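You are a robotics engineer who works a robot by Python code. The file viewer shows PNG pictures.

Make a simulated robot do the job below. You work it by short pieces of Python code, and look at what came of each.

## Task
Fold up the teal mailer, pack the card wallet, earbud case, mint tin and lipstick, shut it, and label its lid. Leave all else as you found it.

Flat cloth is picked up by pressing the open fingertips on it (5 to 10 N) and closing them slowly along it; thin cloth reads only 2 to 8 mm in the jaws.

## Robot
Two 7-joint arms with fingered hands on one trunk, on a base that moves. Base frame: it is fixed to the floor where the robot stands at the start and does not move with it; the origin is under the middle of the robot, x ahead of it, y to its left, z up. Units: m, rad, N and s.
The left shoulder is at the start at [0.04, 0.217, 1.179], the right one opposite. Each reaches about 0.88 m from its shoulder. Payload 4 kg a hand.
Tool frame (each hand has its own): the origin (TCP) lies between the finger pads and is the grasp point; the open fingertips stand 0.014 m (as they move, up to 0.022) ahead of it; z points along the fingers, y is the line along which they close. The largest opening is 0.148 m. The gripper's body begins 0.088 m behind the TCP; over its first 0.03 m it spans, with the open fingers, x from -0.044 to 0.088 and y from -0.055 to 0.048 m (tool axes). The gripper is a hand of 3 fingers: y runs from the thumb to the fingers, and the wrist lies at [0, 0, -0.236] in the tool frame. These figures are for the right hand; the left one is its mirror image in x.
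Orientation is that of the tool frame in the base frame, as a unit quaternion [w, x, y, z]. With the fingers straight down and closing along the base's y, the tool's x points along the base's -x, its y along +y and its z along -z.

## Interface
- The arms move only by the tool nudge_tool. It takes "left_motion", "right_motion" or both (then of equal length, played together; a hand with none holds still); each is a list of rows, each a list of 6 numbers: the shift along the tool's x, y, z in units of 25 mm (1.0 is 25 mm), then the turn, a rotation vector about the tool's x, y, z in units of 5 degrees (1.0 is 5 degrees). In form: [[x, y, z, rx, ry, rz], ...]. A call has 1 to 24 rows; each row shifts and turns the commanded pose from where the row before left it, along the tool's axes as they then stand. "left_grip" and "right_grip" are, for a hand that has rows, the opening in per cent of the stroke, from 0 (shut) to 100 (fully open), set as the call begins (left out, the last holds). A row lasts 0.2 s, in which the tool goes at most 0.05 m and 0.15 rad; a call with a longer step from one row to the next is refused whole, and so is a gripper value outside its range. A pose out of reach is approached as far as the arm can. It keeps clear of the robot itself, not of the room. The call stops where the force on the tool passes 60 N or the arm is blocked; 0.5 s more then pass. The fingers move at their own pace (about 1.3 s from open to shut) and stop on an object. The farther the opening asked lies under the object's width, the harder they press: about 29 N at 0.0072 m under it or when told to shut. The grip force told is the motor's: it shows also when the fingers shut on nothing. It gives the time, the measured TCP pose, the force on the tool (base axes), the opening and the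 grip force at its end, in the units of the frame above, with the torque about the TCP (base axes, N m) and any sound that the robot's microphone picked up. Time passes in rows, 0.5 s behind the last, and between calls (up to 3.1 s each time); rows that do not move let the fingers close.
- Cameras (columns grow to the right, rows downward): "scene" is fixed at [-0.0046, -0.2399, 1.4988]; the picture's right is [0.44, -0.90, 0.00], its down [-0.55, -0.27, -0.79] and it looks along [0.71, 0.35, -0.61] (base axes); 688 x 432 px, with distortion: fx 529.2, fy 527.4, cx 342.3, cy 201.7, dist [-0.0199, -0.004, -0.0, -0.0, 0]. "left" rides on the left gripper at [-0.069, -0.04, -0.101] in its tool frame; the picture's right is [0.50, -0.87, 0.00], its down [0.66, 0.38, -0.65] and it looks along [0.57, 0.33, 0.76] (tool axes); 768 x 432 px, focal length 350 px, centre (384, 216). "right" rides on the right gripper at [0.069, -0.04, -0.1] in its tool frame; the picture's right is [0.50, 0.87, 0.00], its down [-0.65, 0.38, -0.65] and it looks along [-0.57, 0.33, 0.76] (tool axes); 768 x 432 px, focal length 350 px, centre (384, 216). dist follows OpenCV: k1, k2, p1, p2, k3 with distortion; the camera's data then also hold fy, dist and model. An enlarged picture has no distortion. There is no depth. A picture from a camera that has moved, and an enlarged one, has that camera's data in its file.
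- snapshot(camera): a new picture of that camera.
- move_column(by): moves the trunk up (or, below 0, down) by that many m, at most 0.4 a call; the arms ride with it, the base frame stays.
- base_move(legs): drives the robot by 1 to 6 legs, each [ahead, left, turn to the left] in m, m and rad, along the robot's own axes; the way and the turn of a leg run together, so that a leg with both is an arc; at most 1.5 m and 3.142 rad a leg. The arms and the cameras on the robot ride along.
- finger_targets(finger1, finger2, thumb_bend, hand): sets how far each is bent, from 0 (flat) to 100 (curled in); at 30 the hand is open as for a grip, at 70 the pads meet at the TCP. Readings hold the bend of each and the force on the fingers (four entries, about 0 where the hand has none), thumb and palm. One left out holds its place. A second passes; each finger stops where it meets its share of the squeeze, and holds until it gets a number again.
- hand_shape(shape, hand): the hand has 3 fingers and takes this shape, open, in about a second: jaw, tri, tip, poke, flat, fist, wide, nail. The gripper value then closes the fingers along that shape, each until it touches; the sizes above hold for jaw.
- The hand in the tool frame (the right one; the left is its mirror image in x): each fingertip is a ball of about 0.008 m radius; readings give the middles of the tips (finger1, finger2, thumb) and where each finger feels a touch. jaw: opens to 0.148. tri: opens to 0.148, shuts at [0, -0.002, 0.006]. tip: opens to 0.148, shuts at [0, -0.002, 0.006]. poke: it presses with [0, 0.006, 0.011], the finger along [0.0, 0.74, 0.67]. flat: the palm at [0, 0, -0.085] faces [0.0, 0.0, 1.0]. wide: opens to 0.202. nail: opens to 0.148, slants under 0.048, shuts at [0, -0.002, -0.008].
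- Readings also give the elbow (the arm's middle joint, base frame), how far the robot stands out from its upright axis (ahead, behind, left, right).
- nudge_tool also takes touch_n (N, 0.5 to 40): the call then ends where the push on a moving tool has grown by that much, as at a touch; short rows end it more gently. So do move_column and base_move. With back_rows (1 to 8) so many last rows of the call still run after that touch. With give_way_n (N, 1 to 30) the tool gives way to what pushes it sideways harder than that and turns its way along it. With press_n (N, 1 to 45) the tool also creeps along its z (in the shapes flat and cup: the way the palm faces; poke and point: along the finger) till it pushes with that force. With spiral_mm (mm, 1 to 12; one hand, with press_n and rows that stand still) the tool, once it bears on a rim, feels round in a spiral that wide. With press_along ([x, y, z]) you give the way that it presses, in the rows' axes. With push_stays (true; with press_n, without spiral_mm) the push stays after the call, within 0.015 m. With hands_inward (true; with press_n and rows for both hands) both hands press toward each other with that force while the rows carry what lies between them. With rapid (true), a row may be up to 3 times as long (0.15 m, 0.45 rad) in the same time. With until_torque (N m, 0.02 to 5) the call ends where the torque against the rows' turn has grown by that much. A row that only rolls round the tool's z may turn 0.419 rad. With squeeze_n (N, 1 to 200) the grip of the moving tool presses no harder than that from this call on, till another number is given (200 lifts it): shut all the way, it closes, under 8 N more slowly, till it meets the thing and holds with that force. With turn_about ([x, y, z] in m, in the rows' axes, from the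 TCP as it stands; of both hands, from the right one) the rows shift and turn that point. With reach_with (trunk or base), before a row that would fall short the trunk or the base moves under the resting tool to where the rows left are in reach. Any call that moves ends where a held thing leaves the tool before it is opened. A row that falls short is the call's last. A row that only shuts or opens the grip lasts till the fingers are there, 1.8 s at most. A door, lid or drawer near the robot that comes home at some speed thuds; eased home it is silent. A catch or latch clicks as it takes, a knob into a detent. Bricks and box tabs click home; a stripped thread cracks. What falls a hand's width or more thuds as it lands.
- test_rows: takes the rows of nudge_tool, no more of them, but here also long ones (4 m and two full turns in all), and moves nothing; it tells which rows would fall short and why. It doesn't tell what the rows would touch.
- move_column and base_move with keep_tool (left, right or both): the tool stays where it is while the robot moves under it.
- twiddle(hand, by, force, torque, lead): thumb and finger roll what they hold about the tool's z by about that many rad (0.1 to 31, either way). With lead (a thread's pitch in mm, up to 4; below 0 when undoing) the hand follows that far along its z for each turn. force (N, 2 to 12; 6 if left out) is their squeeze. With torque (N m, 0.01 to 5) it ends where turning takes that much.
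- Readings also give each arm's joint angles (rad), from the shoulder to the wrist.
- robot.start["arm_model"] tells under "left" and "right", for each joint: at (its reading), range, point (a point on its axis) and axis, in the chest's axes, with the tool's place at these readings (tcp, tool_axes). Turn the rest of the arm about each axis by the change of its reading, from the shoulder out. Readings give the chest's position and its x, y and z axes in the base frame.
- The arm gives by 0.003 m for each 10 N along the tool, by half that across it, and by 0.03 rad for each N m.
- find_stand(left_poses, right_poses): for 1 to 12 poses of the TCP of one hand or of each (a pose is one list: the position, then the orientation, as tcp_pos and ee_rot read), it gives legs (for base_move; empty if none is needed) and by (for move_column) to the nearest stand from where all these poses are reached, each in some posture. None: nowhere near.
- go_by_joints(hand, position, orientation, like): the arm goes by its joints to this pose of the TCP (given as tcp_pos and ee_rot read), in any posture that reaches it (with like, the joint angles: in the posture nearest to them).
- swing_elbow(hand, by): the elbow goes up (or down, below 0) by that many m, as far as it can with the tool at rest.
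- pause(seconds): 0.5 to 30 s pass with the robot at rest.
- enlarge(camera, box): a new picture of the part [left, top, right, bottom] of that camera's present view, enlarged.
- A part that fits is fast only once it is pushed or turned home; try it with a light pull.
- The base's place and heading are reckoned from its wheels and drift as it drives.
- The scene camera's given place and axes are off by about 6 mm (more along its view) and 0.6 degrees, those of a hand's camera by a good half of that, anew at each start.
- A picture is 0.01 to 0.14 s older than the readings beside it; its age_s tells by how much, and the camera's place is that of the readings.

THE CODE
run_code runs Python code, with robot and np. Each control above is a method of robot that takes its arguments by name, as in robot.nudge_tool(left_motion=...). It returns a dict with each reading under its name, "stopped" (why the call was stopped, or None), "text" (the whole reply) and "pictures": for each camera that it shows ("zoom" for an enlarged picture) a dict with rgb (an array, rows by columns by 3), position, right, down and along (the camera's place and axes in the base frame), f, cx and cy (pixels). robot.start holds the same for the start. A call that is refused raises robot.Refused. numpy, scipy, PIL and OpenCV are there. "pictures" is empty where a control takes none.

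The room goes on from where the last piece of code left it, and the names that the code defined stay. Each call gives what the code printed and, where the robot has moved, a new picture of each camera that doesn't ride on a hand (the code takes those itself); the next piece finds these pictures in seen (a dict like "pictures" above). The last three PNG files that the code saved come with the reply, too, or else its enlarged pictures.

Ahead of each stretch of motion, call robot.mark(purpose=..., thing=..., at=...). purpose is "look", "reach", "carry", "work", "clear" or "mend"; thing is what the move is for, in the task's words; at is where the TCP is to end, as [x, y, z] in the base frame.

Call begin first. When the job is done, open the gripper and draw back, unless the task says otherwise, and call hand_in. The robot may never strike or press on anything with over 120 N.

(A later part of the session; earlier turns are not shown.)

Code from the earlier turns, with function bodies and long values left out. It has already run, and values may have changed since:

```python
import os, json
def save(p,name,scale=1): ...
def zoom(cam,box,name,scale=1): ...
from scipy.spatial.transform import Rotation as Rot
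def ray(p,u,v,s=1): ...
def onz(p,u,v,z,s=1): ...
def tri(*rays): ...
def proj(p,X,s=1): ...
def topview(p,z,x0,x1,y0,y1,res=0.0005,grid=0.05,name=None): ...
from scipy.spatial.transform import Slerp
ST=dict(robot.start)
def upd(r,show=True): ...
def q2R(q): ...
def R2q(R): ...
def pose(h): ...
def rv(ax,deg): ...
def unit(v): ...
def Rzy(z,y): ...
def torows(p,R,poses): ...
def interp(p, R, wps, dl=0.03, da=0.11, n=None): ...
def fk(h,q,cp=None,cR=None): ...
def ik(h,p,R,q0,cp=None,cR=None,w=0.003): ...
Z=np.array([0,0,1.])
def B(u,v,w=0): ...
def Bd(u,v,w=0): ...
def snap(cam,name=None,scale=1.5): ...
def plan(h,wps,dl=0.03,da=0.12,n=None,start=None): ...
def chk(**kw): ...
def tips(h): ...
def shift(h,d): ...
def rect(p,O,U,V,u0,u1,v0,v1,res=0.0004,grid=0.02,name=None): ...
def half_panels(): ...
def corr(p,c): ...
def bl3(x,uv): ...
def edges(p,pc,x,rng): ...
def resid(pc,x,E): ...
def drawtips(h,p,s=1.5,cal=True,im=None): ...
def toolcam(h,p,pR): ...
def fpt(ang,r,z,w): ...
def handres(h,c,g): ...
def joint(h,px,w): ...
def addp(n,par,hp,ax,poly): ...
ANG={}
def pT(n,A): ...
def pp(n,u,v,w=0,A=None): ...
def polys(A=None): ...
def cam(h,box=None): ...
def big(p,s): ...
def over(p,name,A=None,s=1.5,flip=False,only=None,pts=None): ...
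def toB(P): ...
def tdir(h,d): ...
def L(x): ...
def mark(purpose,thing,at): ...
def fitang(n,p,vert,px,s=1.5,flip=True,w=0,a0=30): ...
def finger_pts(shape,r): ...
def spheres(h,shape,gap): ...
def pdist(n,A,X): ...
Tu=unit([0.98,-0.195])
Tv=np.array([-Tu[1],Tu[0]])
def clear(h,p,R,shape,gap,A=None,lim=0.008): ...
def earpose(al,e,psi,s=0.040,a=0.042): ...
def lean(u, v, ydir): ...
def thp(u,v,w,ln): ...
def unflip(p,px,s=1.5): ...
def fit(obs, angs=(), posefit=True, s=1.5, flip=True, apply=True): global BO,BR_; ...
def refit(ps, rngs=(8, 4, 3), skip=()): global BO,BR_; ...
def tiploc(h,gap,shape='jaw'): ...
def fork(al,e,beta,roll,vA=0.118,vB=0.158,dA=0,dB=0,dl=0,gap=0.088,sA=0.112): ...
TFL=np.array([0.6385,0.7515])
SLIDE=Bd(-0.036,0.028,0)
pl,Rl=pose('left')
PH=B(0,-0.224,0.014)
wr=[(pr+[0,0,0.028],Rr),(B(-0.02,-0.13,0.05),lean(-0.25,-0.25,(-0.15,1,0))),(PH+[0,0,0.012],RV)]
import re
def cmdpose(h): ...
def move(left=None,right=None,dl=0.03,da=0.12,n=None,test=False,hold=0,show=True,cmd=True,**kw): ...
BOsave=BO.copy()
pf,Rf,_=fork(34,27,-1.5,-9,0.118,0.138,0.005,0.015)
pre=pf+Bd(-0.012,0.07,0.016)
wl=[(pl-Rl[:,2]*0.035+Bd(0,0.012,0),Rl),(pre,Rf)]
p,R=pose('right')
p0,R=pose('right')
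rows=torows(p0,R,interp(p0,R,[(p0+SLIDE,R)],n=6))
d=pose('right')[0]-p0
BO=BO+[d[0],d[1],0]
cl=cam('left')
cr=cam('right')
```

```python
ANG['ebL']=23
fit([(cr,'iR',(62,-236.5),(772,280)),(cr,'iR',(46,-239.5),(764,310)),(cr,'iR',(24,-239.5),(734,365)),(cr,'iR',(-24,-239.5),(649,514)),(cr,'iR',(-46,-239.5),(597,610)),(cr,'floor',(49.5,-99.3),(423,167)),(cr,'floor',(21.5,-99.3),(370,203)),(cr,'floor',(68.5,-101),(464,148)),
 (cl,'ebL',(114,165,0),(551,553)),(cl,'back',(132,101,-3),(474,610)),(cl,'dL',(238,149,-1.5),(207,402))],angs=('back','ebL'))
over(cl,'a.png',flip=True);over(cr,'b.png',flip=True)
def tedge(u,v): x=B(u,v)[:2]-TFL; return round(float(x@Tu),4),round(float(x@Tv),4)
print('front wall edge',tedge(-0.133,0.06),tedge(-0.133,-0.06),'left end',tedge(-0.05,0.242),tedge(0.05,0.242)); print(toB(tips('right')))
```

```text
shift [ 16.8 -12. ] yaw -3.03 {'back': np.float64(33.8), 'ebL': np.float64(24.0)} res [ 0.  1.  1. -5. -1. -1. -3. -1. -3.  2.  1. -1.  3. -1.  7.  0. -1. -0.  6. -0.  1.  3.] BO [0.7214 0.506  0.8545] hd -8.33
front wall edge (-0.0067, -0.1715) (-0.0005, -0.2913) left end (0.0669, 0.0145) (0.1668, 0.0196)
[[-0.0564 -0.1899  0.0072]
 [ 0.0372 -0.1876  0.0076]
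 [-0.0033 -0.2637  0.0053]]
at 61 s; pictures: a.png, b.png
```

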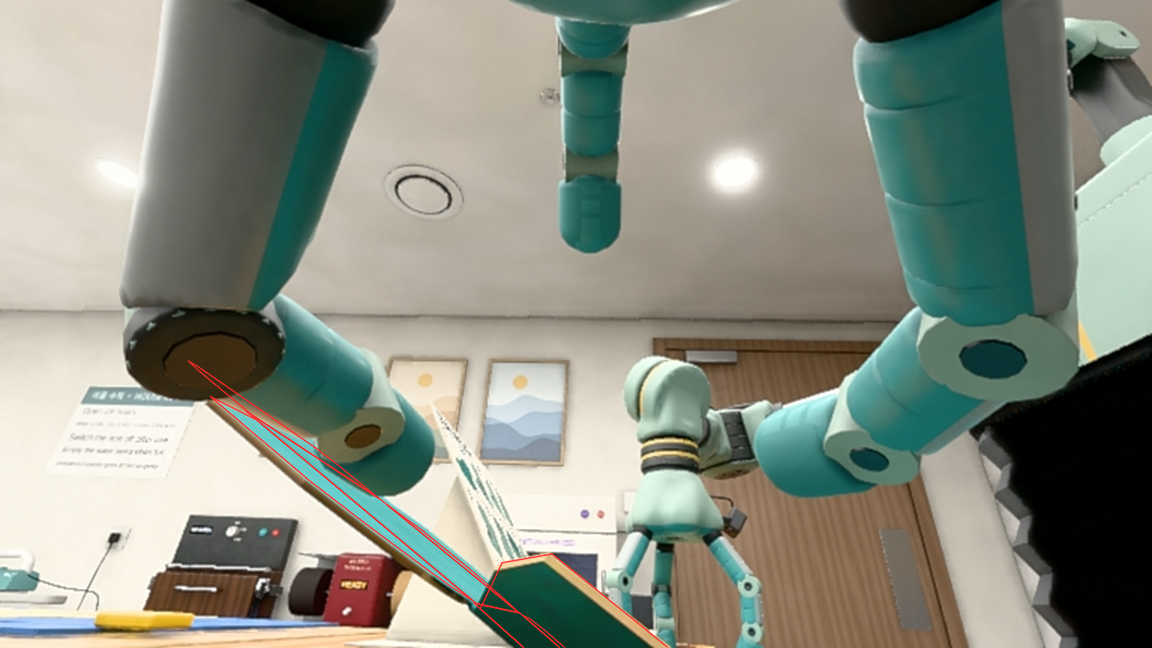

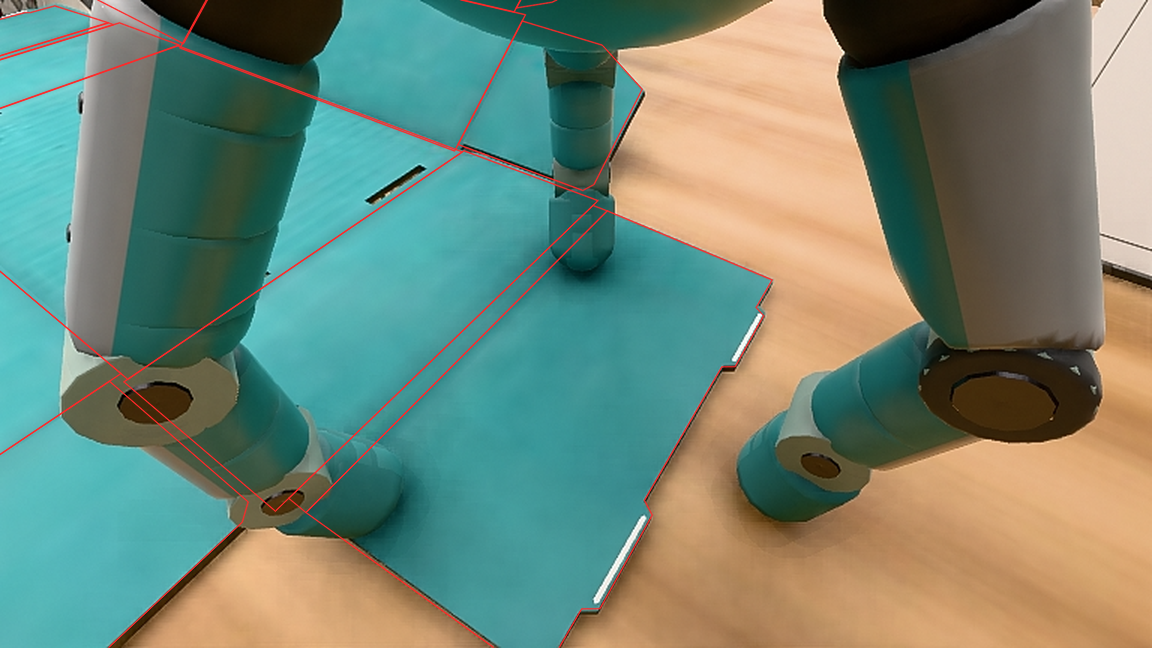

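```python
spec=[(34,24,-1.5,-11,0.132,0.005,0.017,0),(50,24,3,-9,0.142,0,0.010,3),(65,22,7,-7,0.152,0,0.004,6),(80,9,10,-6,0.157,0,0,9),(92,-3,12,-6,0.157,0,0,10),(105,-5,13,-6,0.157,0,0,10),(120,-5,13,-6,0.157,0,0,10)]
FK=[]; q=np.array(ST['left_joint angles'])
for al,e,beta,roll,vB,dA,dB,dl in spec:
    p,R,sB=fork(al,e,beta,roll,0.118,vB,dA,dB,dl); q,er=ik('left',p,R,q); A={'back':al,'ebL':e,'lid':beta,'dL':dl}; FK.append((p,R))
    print(al,e,roll,round(sB,3),toB(p),q.round(2),round(er,4),clear('left',p,R,'jaw',0.088,A),clear('right',*pose('right'),'jaw',0.09,A,0.012)[:-1])
w_in=[(FK[0][0]+Bd(0,0.05,0.002),FK[0][1]),FK[0]]
for p,R in interp(*pose('left'),w_in,n=6): print(toB(p),clear('left',p,R,'jaw',0.088))
move(left=w_in+FK[1:],dl=0.02,da=0.12,test=True)
```

```text
34 24 -11 0.038 [0.1257 0.1191 0.0754] [ 1.05  0.38 -0.72  0.56 -1.61  1.95 -0.21] 0.0001 ['ebL/f1.mid 6', 'dL/th.mid0 3', 'table/cam 8'] ['oR/f2.tip0 5', 'sR/f2.tip0 0', 'iR/f2.tip0 -2']
50 24 -9 0.032 [0.0942 0.1247 0.0873] [ 0.94  0.5  -0.66  0.93 -1.62  1.85 -0.41] 0.0 ['ebL/f1.mid 0', 'dL/th.mid0 0'] ['oR/f2.tip0 5', 'sR/f2.tip0 0', 'iR/f2.tip0 -2']
65 22 -7 0.032 [0.0681 0.131  0.0897] [ 0.89  0.58 -0.65  1.15 -1.65  1.78 -0.6 ] 0.0 ['ebL/f1.tip -2', 'dL/th.tip0 0'] ['oR/f2.tip0 5', 'sR/f2.tip0 0', 'iR/f2.tip0 -2']
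80 9 -6 0.031 [0.047  0.1382 0.0809] [ 0.8   0.66 -0.61  1.38 -1.69  1.66 -0.87] 0.0 ['ebL/f1.tip -2', 'dL/th.tip0 0'] ['oR/f2.tip0 5', 'sR/f2.tip0 0', 'iR/f2.tip0 -2']
92 -3 -6 0.031 [0.0346 0.141  0.0709] [ 0.68  0.7  -0.54  1.52 -1.68  1.52 -1.1 ] 0.0 ['ebL/f1.tip0 -0', 'dL/th.tip0 0'] ['oR/f2.tip0 5', 'sR/f2.tip0 0', 'iR/f2.tip0 -2']
105 -5 -6 0.031 [0.02   0.1414 0.0607] [ 0.54  0.72 -0.45  1.65 -1.68  1.38 -1.27] 0.0 ['ebL/f1.tip0 -0', 'dL/th.tip0 0'] ['ebR/f2.mid 7', 'oR/f2.tip0 5', 'sR/f2.tip0 0', 'iR/f2.tip0 -2']
120 -5 -6 0.031 [0.0055 0.1414 0.0459] [ 0.37  0.71 -0.36  1.73 -1.65  1.24 -1.49] 0.0 ['ebL/f1.tip0 -0', 'dL/th.tip0 0', 'oL/f2.tip0 8'] ['ebR/f2.mid 4', 'oR/f2.tip0 5', 'sR/f2.tip0 0', 'iR/f2.tip0 -2']
[0.0979 0.1944 0.0881] []
[0.1106 0.1829 0.0832] []
[0.1233 0.1714 0.0783] ['ebL/f1.tip0 7']
[0.1257 0.1548 0.0768] ['ebL/f1.tip 2', 'dL/th.tip0 6']
[0.1257 0.137  0.0761] ['ebL/f1.mid0 4', 'dL/th.tip 3']
[0.1257 0.1191 0.0754] ['ebL/f1.mid 6', 'dL/th.mid0 3', 'table/cam 8']
rows 24
TEST: every row is in reach
left fingertips at the last pose, as now bent (base frame): [[0.793, 0.655, 0.877], [0.704, 0.641, 0.871], [0.747, 0.623, 0.948]]
at 61 s; pictures: scene
```

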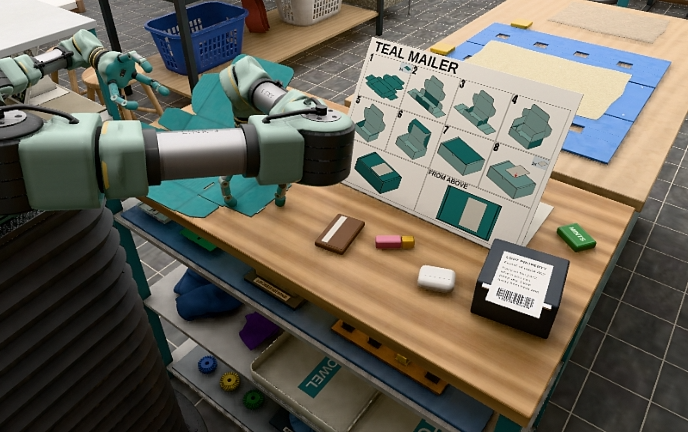

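```python
mark('reach','teal mailer',FK[0][0])
r=move(left=w_in,dl=0.016,da=0.1)
cl=cam('left'); over(cl,'c.png',flip=True)
ff=np.array(r['left_finger forces'])
if ff.max()<1.5:
    mark('work','teal mailer',FK[3][0])
    r=move(left=FK[1:4],dl=0.012,da=0.08)
    cl=cam('left');cr=cam('right'); A={'back':80,'ebL':9,'lid':10,'dL':9}
    over(cl,'a.png',A,flip=True);over(cr,'b.png',A,flip=True)
```

```text
t 63.3 stopped: None
  left [0.8624 0.6057 0.9311] F [-0.2, -0.9, 0.8] T [-0.04, -0.02, -0.02] gap 0.088 gf 0.0 ff [0.1, 0.0, 0.0, 0.0, 0.0, 0.1]
  right [0.6827 0.2961 0.8673] F [-4.4, -2.4, 28.1] T [0.64, 0.15, -0.15] gap 0.0857 gf 0.2 ff [15.3, 12.5, 0.0, 0.0, 0.0, 0.1]
  | left joints allow a turn about the tool's z of: [2.793, -3.142]
t 67.3 stopped: None
  left [0.7871 0.6362 0.9354] F [1.0, -0.8, 0.7] T [0.01, 0.08, 0.04] gap 0.088 gf 0.1 ff [0.4, 0.0, 0.0, 0.0, 1.7, 0.1]
  right [0.6841 0.2963 0.867 ] F [3.0, -1.9, 24.8] T [0.55, 0.29, -0.03] gap 0.0817 gf 0.0 ff [17.5, 8.0, 0.1, 0.0, 0.0, 0.0]
  | left joints allow a turn about the tool's z of: [2.094, -3.84]
at 67 s; pictures: scene, c.png, a.png, b.png
```

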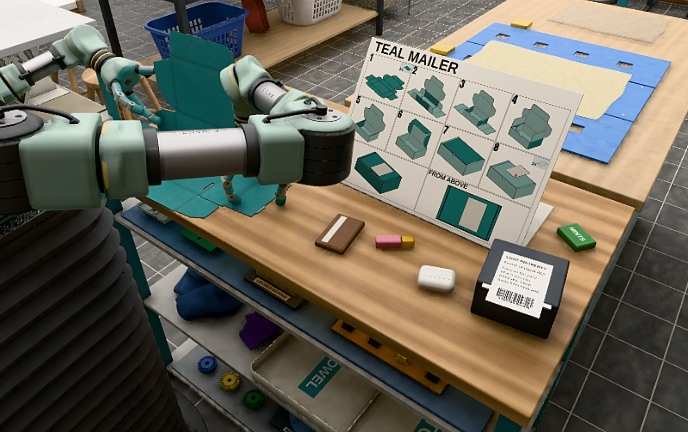

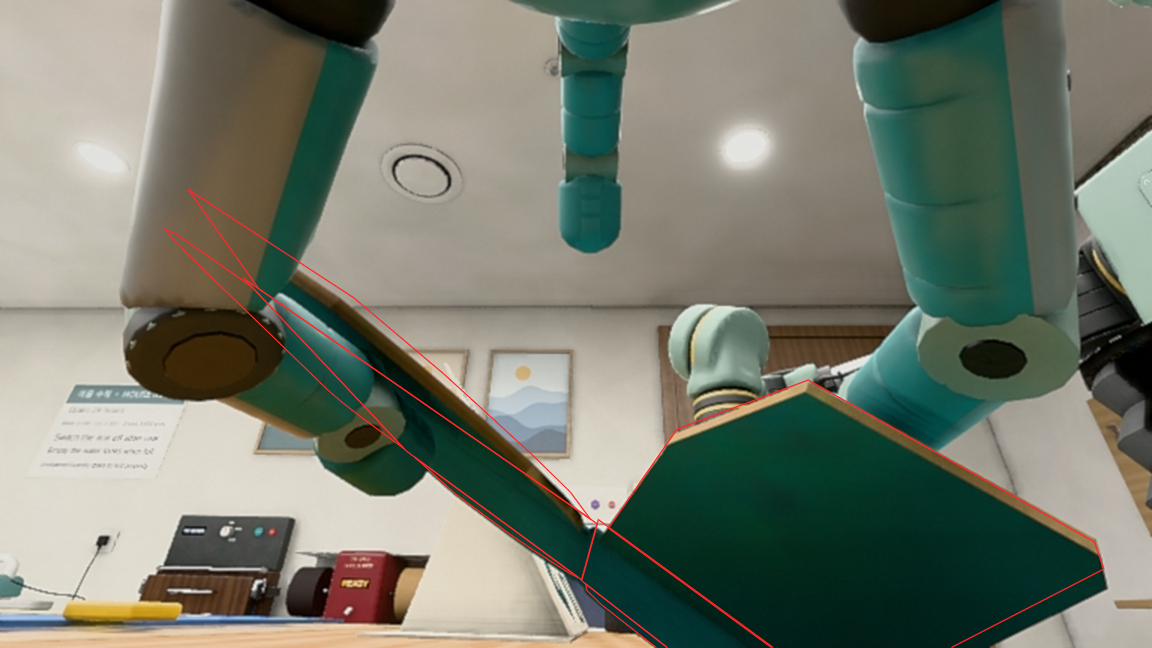

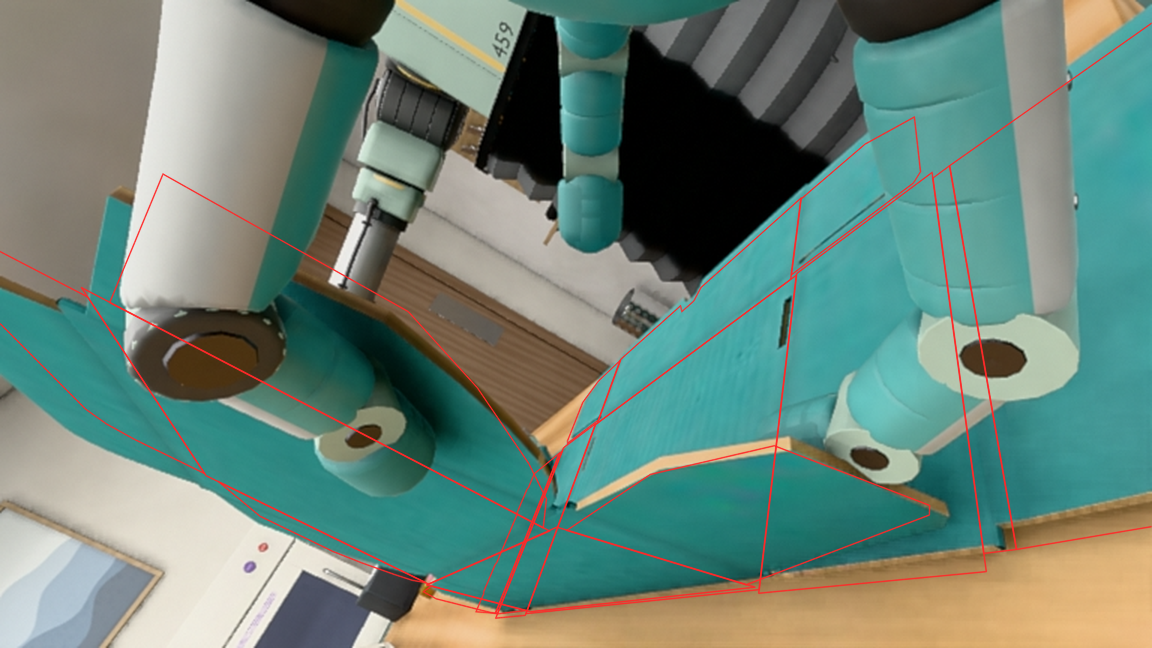

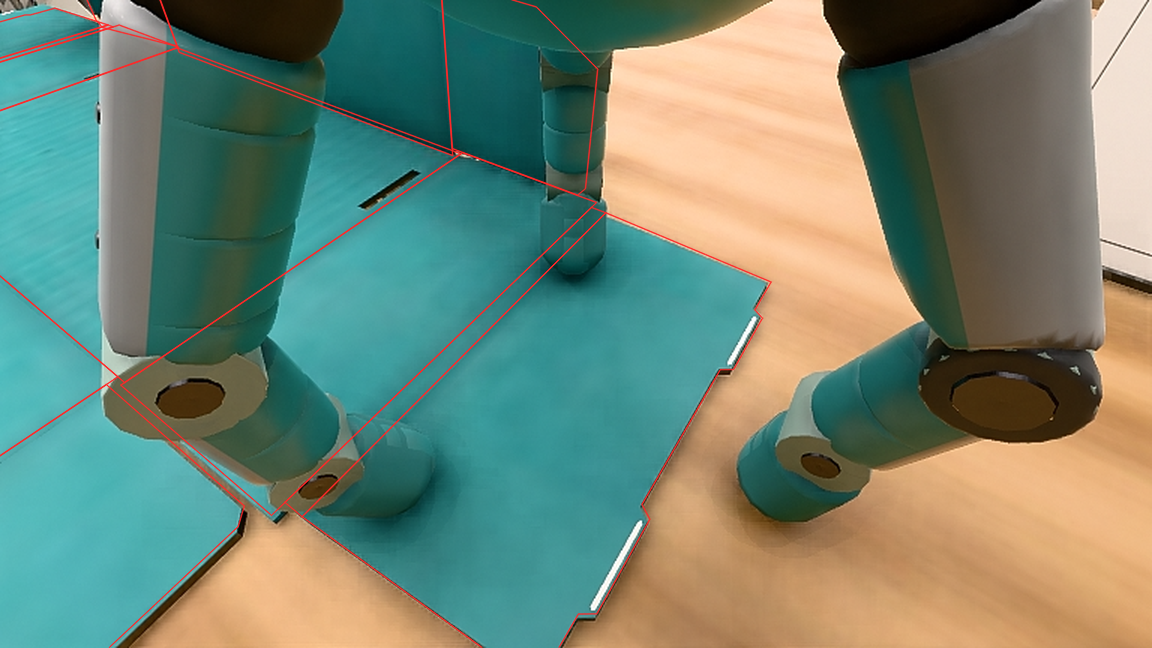

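```python
mark('work','teal mailer',FK[-1][0])
r=move(left=FK[4:],dl=0.010,da=0.07)
cl=cam('left');cr=cam('right'); A={'back':120,'ebL':-5,'lid':13,'dL':10}
over(cl,'a.png',A,flip=True);over(cr,'b.png',A,flip=True)
```

```text
t 70.7 stopped: None
  left [0.7469 0.6462 0.901 ] F [-0.2, 0.0, 1.8] T [-0.04, 0.02, 0.04] gap 0.0885 gf 0.0 ff [0.5, 0.0, 0.0, 0.0, 1.5, 0.0]
  right [0.6841 0.2969 0.8671] F [-1.5, -1.6, 25.5] T [0.63, 0.1, 0.1] gap 0.0857 gf 0.0 ff [14.1, 11.7, 0.1, 0.1, 0.0, 0.1]
  | left joints allow a turn about the tool's z of: [1.396, -4.538]
at 71 s; pictures: scene, a.png, b.png
```

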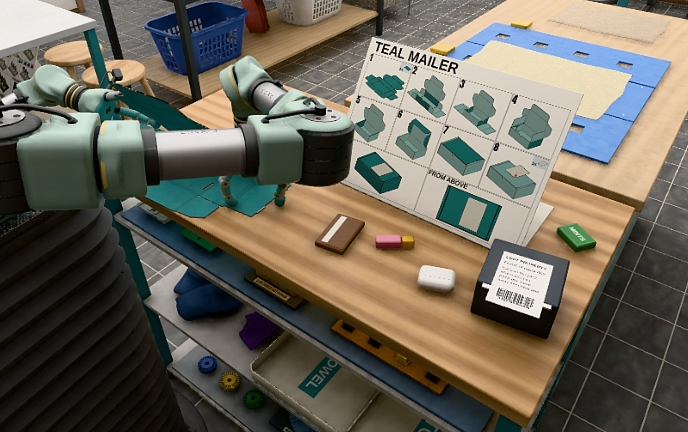

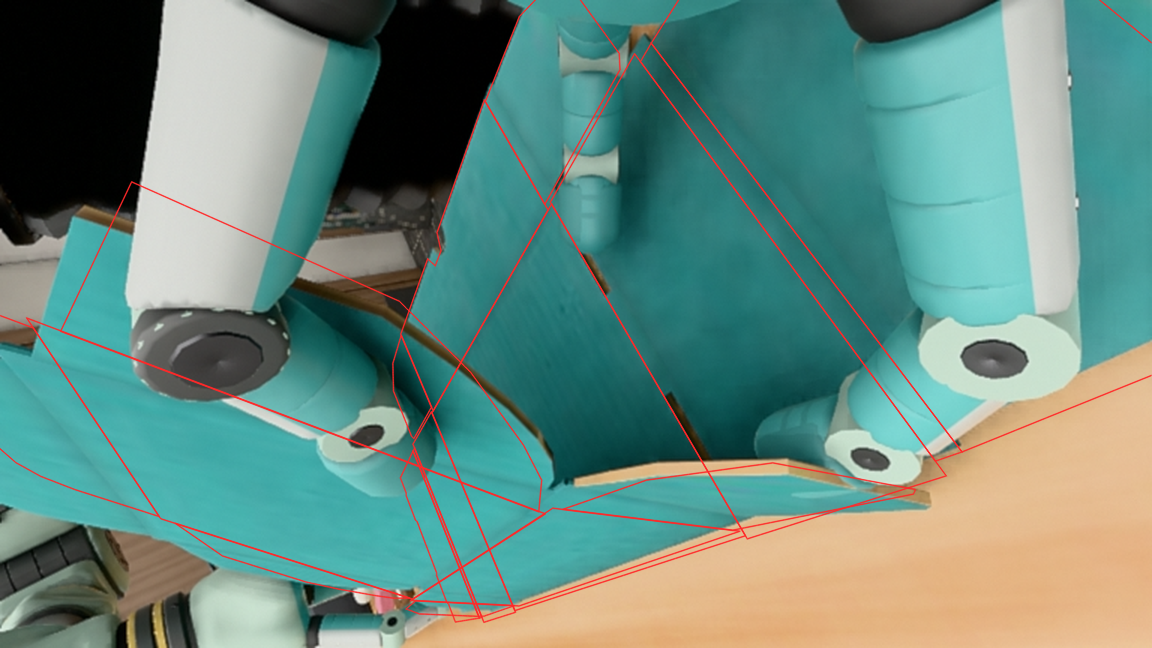

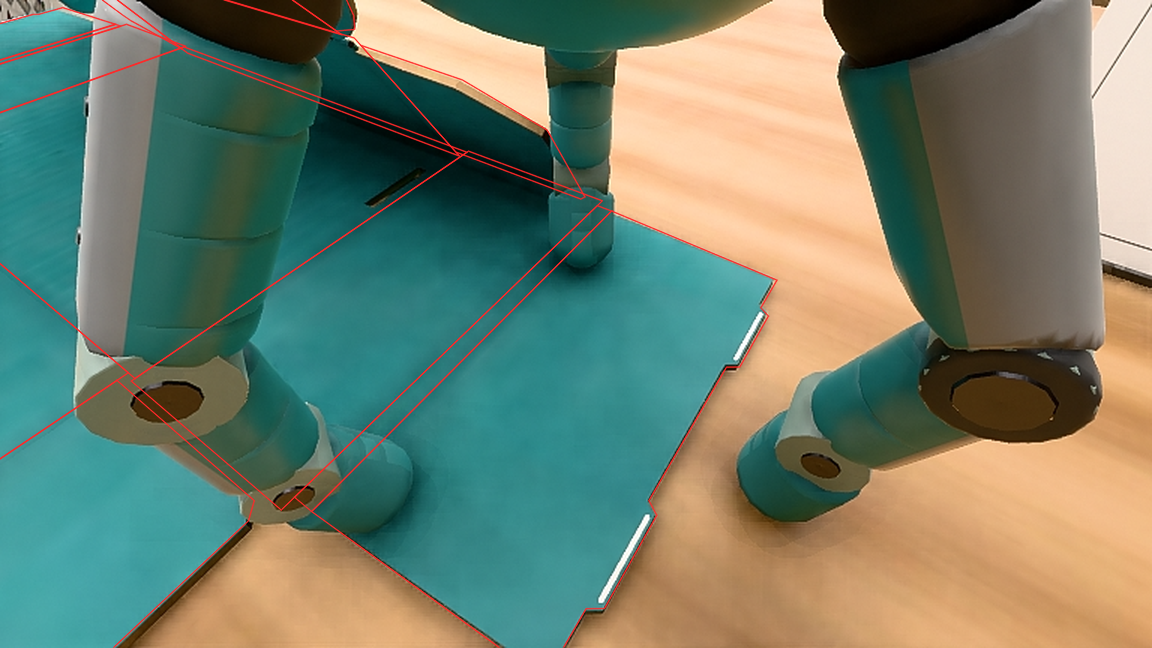

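```python
f1,f2,th=tiploc('left',0.088)
def thumbpose(al,beta,dl,v,R,s=0.112,d=0):
    A={'back':al,'lid':beta,'dL':dl}; return pp('dL',0.069+s,v,-0.011-d,A)-R@th,R
Rn=pose('left')[1]; Rend=Rzy(Bd(0.05,0.0,-1),Bd(0,1,0)); sl=Slerp([0,1],Rot.from_matrix([Rn,Rend]))
print(np.degrees(Rot.from_matrix(Rend@Rn.T).magnitude()), toB(tips('left')), toB(pp('dL',0.181,0.118,-0.011,{'back':120,'lid':13,'dL':10})))
spec=[(121,13,9,0.118,0.15),(124,13,9,0.118,0.35),(131,12,8,0.118,0.58),(142,11,7,0.117,0.78),(155,10,6,0.115,0.93),(166,9,5,0.113,1),(175,5,2,0.112,1)]
DN=[]; q=np.array(ST['left_joint angles'])
for al,be,dl,v,t in spec:
    p,R=thumbpose(al,be,dl,v,sl(t).as_matrix()); DN.append((p,R)); q,er=ik('left',p,R,q); A={'back':al,'lid':be,'dL':dl,'ebL':0}
    print(al,toB(p),q.round(2),round(er,4),clear('left',p,R,'jaw',0.088,A),clear('right',*pose('right'),'jaw',0.09,A,0.012)[:-4])
move(left=DN,dl=0.012,da=0.09,test=True)
```

```text
72.60537056009511 [[ 0.0486  0.1585  0.0231]
 [-0.0365  0.1315  0.0169]
 [ 0.0078  0.1208  0.094 ]] [0.0088 0.1193 0.0932]
121 [0.0037 0.1497 0.05  ] [ 0.49  0.79 -0.46  1.79 -1.79  1.3  -1.36] 0.0 ['ebL/f1.tip0 -7', 'dL/th.tip0 0'] ['ebR/f2.mid 3']
124 [-0.0015  0.1592  0.0555] [ 0.67  0.84 -0.61  1.87 -2.    1.47 -1.24] 0.0 ['ebL/f1.tip0 5', 'dL/th.tip0 0'] ['ebR/f2.mid 3']
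131 [-0.0107  0.167   0.0604] [ 0.9   0.84 -0.81  1.93 -2.21  1.71 -1.16] 0.0 ['dL/th.tip0 0'] ['ebR/f2.mid 4']
142 [-0.0232  0.1696  0.058 ] [ 1.08  0.8  -1.03  1.98 -2.38  1.92 -1.13] 0.0 ['dL/th.tip0 0'] ['ebR/f2.tip 5']
155 [-0.0343  0.1682  0.0471] [ 1.19  0.73 -1.2   2.   -2.5   2.07 -1.12] 0.0 ['dL/th.tip0 -0'] ['ebR/f2.tip 6']
166 [-0.0405  0.1658  0.0325] [ 1.22  0.69 -1.29  2.   -2.56  2.11 -1.1 ] 0.0 ['dL/th.tip0 -0'] ['ebR/f2.tip0 6']
175 [-0.0431  0.1643  0.0192] [ 1.19  0.69 -1.3   2.   -2.58  2.09 -1.09] 0.0 ['floor/th.tip0 6', 'dL/th.tip0 -0', 'oL/th.tip0 5', 'iL/f1.tip0 7', 'table/f2.tip0 6'] ['ebR/f2.tip0 7']
rows 16
TEST: every row is in reach
left fingertips at the last pose, as now bent (base frame): [[0.751, 0.694, 0.87], [0.662, 0.707, 0.866], [0.695, 0.623, 0.868]]
at 71 s; pictures: scene
```

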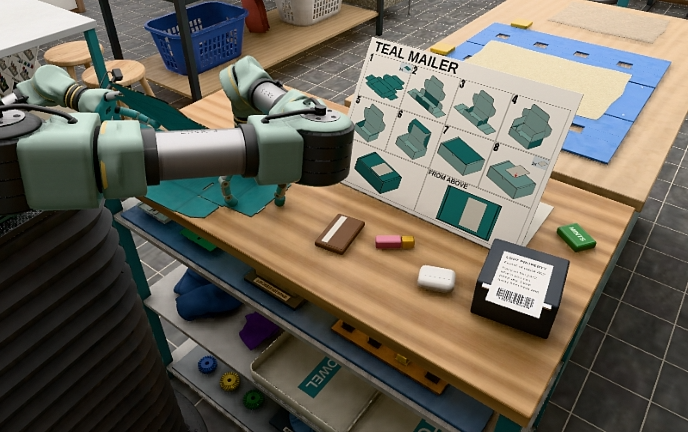

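```python
mark('work','teal mailer',DN[-1][0])
r=move(left=DN[:-1],dl=0.012,da=0.09,hold=1)
cl=cam('left'); over(cl,'c.png',{'back':166,'ebL':0,'lid':9,'dL':5},flip=True)
if max(r['left_finger forces'])<4.5:
    r=move(left=DN[-1:],dl=0.003,touch_n=5,hold=2)
print(toB(tips('left')))
cl=cam('left');cr=cam('right'); A={'back':174,'ebL':0,'lid':5,'dL':2}
over(cl,'a.png',A,flip=True);over(cr,'b.png',A,flip=True)
```

```text
t 74.5 stopped: None
  left [0.7051 0.6757 0.8913] F [1.3, 0.7, 7.4] T [-0.4, 0.04, 0.03] gap 0.0854 gf 0.0 ff [0.0, 0.0, 0.0, 0.0, 7.7, 0.0]
  right [0.6824 0.2978 0.8671] F [-1.3, -0.6, 25.7] T [0.63, 0.18, 0.07] gap 0.0853 gf 0.1 ff [15.3, 11.0, 0.0, 0.1, 0.0, 0.0]
  | left joints allow a turn about the tool's z of: [2.269, -4.363]
[[ 0.004   0.1919  0.0327]
 [-0.0853  0.1909  0.0277]
 [-0.0404  0.1151  0.0331]]
at 75 s; pictures: scene, c.png, a.png, b.png
```

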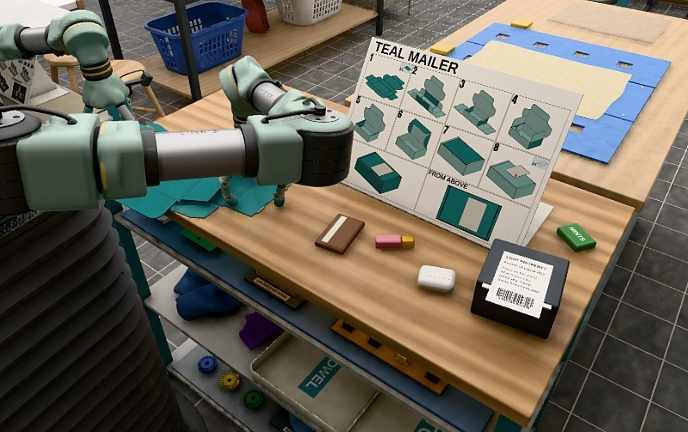

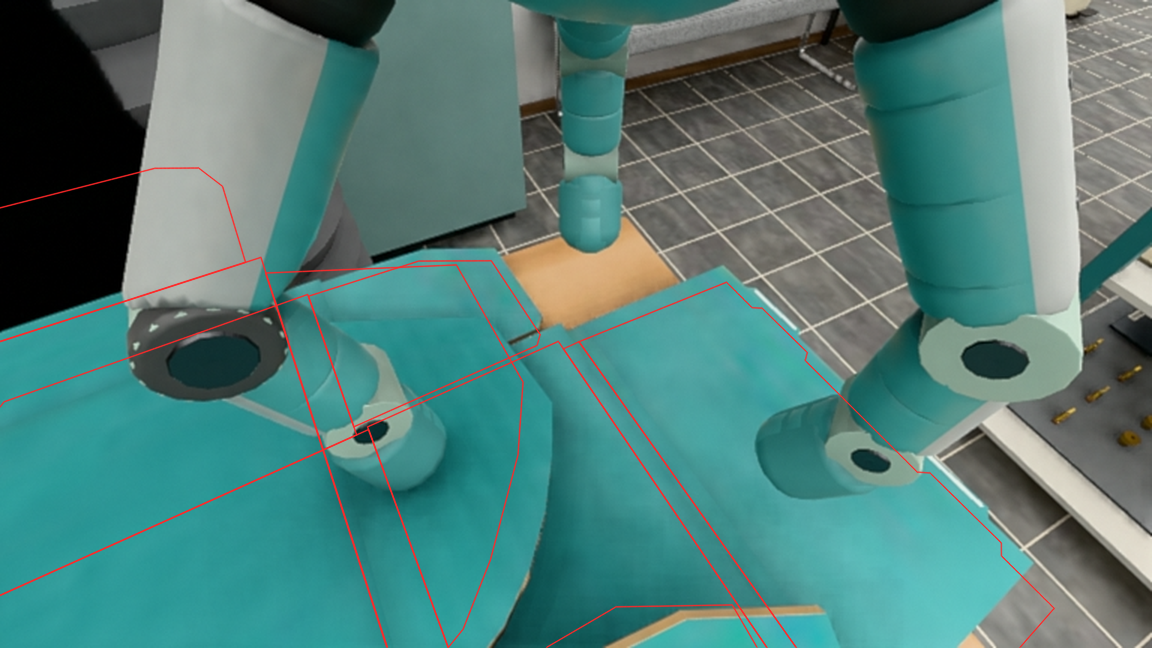

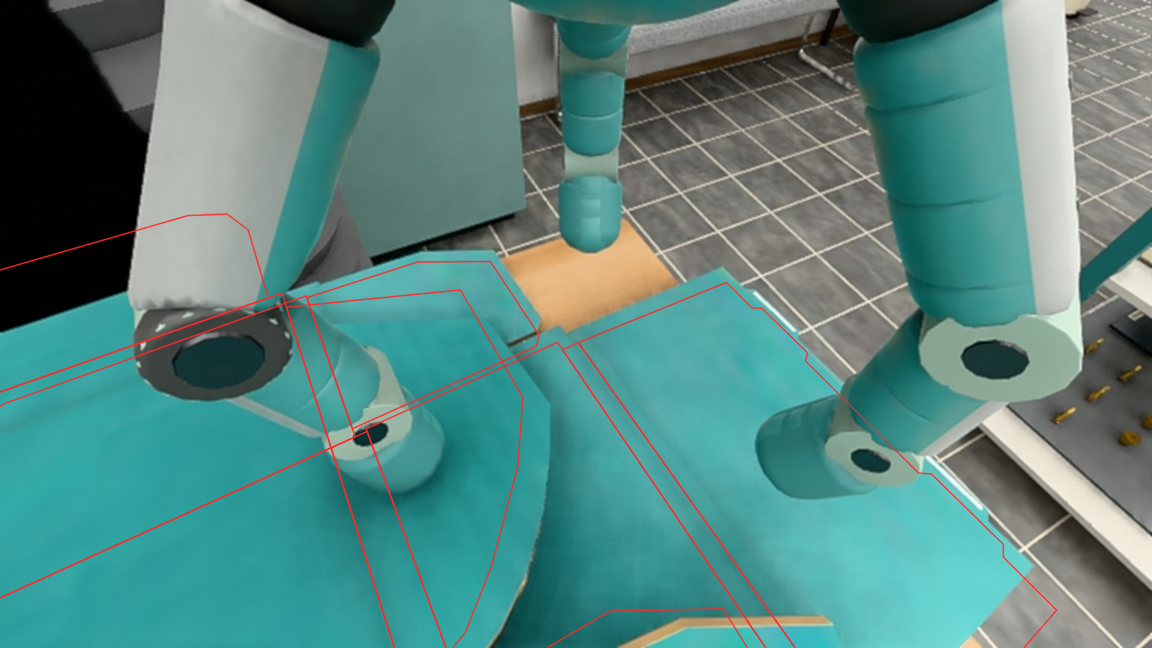

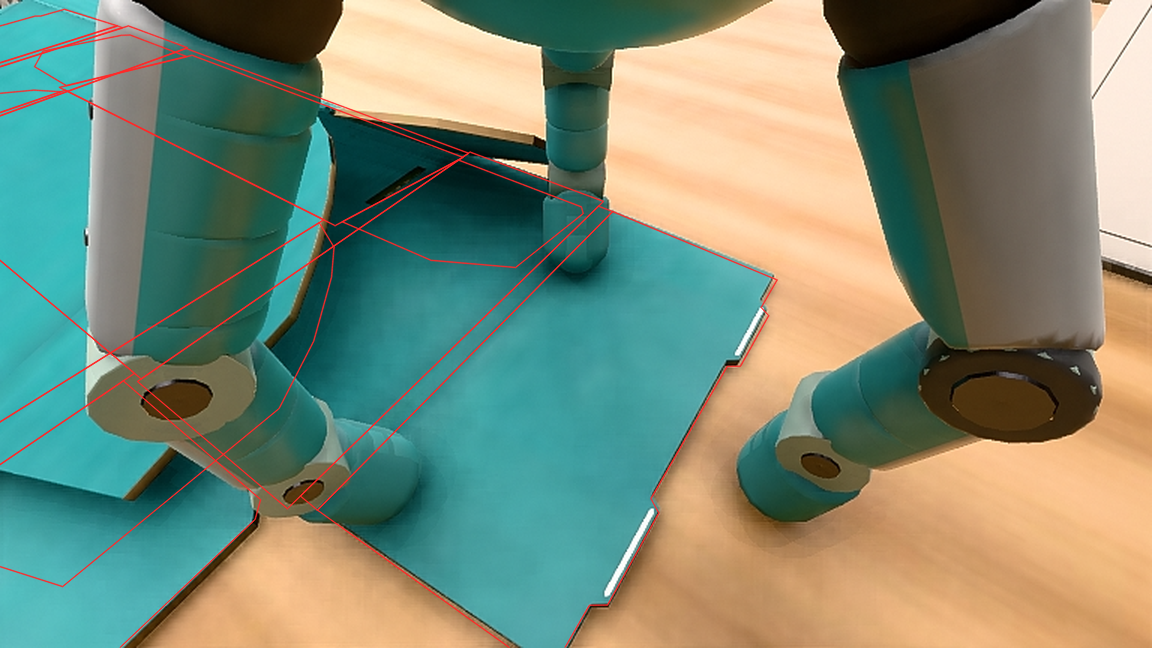

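```python
ANG.update(back=148,ebL=-5,ebR=-5,lid=40,dL=5)
fit([(cr,'iR',(62,-236.5),(772,276)),(cr,'iR',(24,-239.5),(738,361)),(cr,'iR',(-46,-239.5),(607,604)),(cr,'floor',(49.5,-99.3),(421,168)),(cr,'floor',(21.5,-99.3),(370,203)),
 (cr,'back',(132,-98,-1.5),(327,109)),(cr,'dR',(238,-149,-3),(124,498)),(cr,'dR',(189,-149,-3),(270,347)),(cr,'ebR',(127,-141,-1.5),(420,120)),(cr,'ebR',(114,-165,-1.5),(535,140)),
 (cl,'dL',(238,149,-3),(472,319)),(cl,'dL',(189,149,-3),(550,403)),(cl,'ebL',(127,141,-1.5),(683,622)),(cl,'ebL',(114,165,-1.5),(828,621)),(cl,'iL',(-62,236.5),(722,268)),(cl,'iL',(62,236.5),(1031,566)),(cl,'oL',(-68.5,169),(558,323))],angs=('back','ebL','ebR','lid','dL'))
over(cl,'a.png',flip=True);over(cr,'b.png',flip=True)
zs=cam('scene',[90,110,290,230]); over(zs,'c.png')
```

```text
shift [-3.4  3.5] yaw 0.98 {'back': np.float64(143.1), 'ebL': np.float64(-13.2), 'ebR': np.float64(-12.3), 'lid': np.float64(52.8), 'dL': np.float64(10.0)} res [  8.   2.   9.   1.   8.   8.   3.  -1.   6.  -3.  17.  -5.   1. -12. -16.  25.  -8.  -4.  11.   3.  -6.   1.   7.  -0.  11.  -4.   5.  -6.   6.   1.  -4.
  -5.   6.  -3.] BO [0.7181 0.5095 0.8545] hd -7.35
at 75 s; pictures: a.png, b.png, c.png
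```

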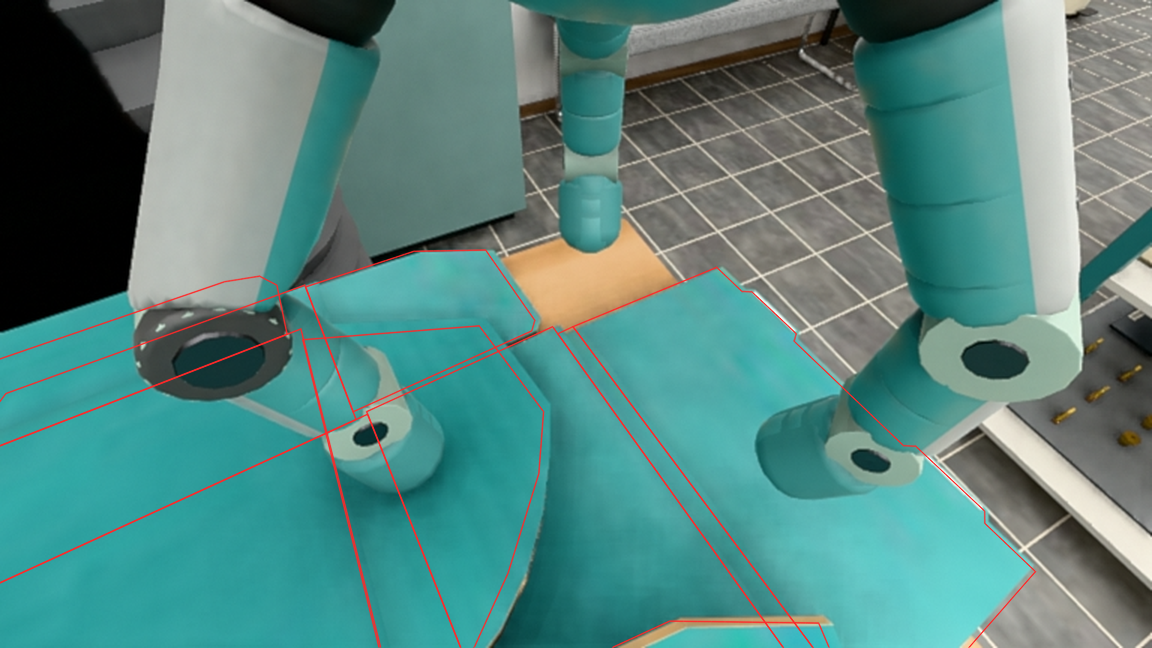

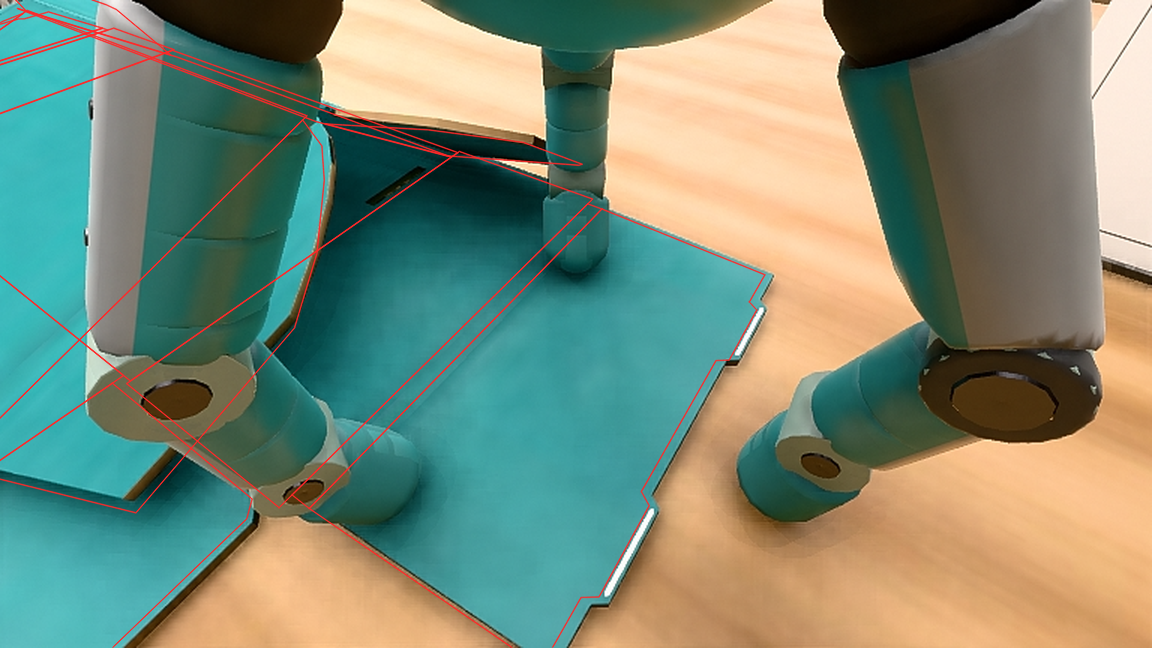

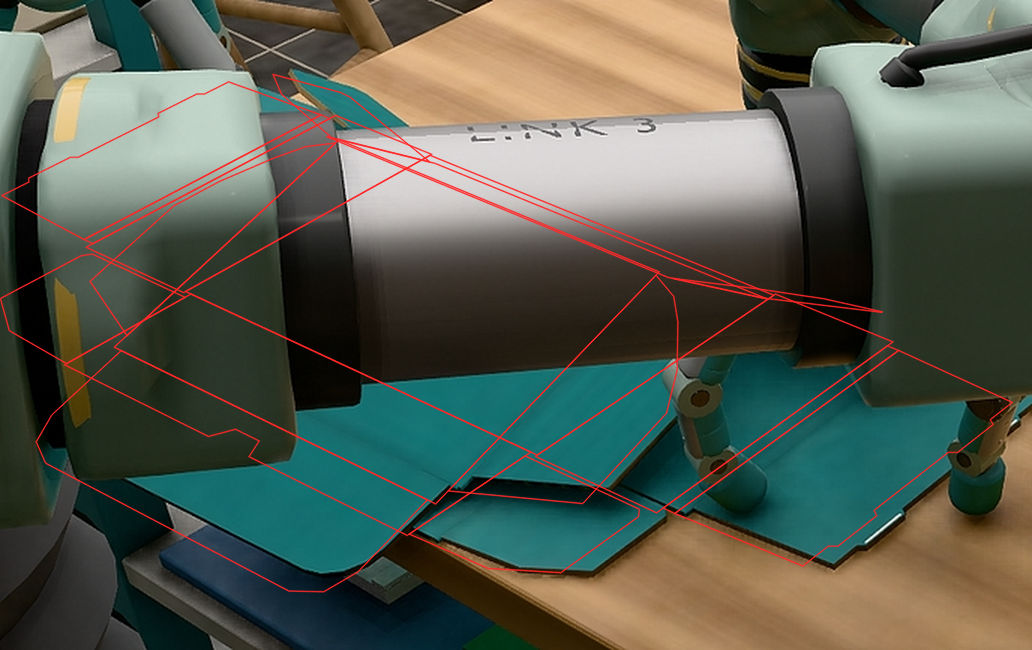

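```python
fit([(cr,'iR',(62,-236.5),(772,276)),(cr,'iR',(24,-239.5),(738,361)),(cr,'iR',(-46,-239.5),(607,604)),(cr,'floor',(49.5,-99.3),(421,168)),(cr,'floor',(21.5,-99.3),(370,203)),
 (cl,'iL',(-62,236.5),(722,268)),(cl,'iL',(62,236.5),(1031,566)),(cl,'oL',(-68.5,169),(558,323))])
Rr_,t_=pT('dL',{**ANG,'back':143,'lid':50,'dL':8}); print((tips('left')[2]-t_)@Rr_)
Rn=pose('left')[1]
def Rl_(ln,rl=0): return rv(Bd(1,0),-ln)@rv(Z,rl)@Rn
spec=[(138,40,6,0.116,3,0),(124,33,5,0.12,14,0),(108,30,4,0.125,27,0),(92,27,3,0.13,38,0),(77,25,1,0.134,44,0),(62,22,0,0.138,46,0)]
UP=[]; q=np.array(ST['left_joint angles'])
for al,be,dl,v,ln,rl in spec:
    p,R=thumbpose(al,be,dl,v,Rl_(ln,rl),s=0.118); UP.append((p,R)); q,er=ik('left',p,R,q); A={'back':al,'lid':be,'dL':dl,'ebL':0 if al>95 else 24,'ebR':0}
    print(al,toB(p),q.round(2),round(er,4),clear('left',p,R,'jaw',0.088,A))
move(left=UP,dl=0.015,da=0.09,test=True)
```

```text
shift [-0.2 -1.2] yaw 0.04 {} res [ 4.  1.  5.  0.  3.  5.  1. -2.  3. -3.  9.  0. -1. -7.  9. -4.] BO [0.7179 0.5083 0.8545] hd -7.31
[ 0.1857  0.1129 -0.0103]
138 [-0.0313  0.1692  0.0545] [ 1.23  0.74 -1.23  2.01 -2.48  2.08 -1.11] 0.0 ['dL/th.tip0 -0']
124 [-0.0124  0.1726  0.073 ] [ 1.16  0.8  -1.07  1.93 -2.32  1.96 -1.2 ] 0.0 ['dL/th.tip0 0']
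108 [0.0155 0.1744 0.0828] [ 1.06  0.81 -0.91  1.78 -2.14  1.83 -1.34] 0.0 ['dL/th.tip0 0']
92 [0.0488 0.1748 0.0859] [ 1.    0.77 -0.81  1.58 -2.    1.75 -1.5 ] 0.0 ['dL/th.tip0 0']
77 [0.0822 0.1753 0.0832] [ 1.01  0.71 -0.79  1.37 -1.93  1.75 -1.65] 0.0 ['dL/th.tip0 0']
62 [0.1154 0.178  0.0738] [ 1.07  0.63 -0.82  1.14 -1.91  1.76 -1.8 ] 0.0 ['dL/th.mid0 -4']
rows 13
TEST: every row is in reach
left fingertips at the last pose, as now bent (base frame): [[0.902, 0.678, 0.907], [0.812, 0.688, 0.903], [0.849, 0.63, 0.961]]
at 75 s; pictures: scene
```

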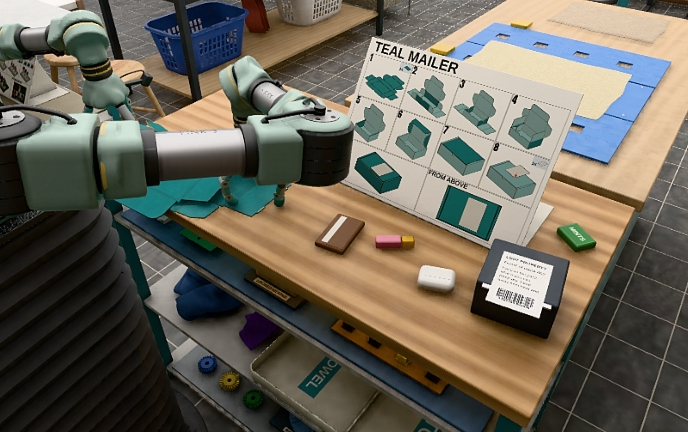

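```python
pe=(UP[5][0]+Bd(-0.006,0.03,0.003),UP[5][1])
mark('clear','teal mailer',pe[0])
r=move(left=UP[:5]+[pe],dl=0.014,da=0.09,hold=1)
cl=cam('left');cr=cam('right'); ANG.update(back=63,ebL=20,ebR=0,lid=22,dL=0)
over(cl,'a.png',flip=True);over(cr,'b.png',flip=True)
zs=cam('scene',[100,10,340,160]); over(zs,'c.png')
```

```text
t 80.2 stopped: None
  left [0.8526 0.699  0.9308] F [-0.1, -0.2, 0.1] T [-0.01, 0.04, -0.02] gap 0.0881 gf 0.1 ff [0.0, 0.1, 0.0, 0.1, 0.0, 0.0]
  right [0.6825 0.2974 0.8675] F [-0.5, 0.9, 26.8] T [0.62, 0.21, -0.01] gap 0.0836 gf 0.0 ff [15.7, 10.5, 0.0, 0.0, 0.1, 0.0]
  | left joints allow a turn about the tool's z of: [1.047, -5.236]
at 80 s; pictures: scene, a.png, b.png, c.png
```

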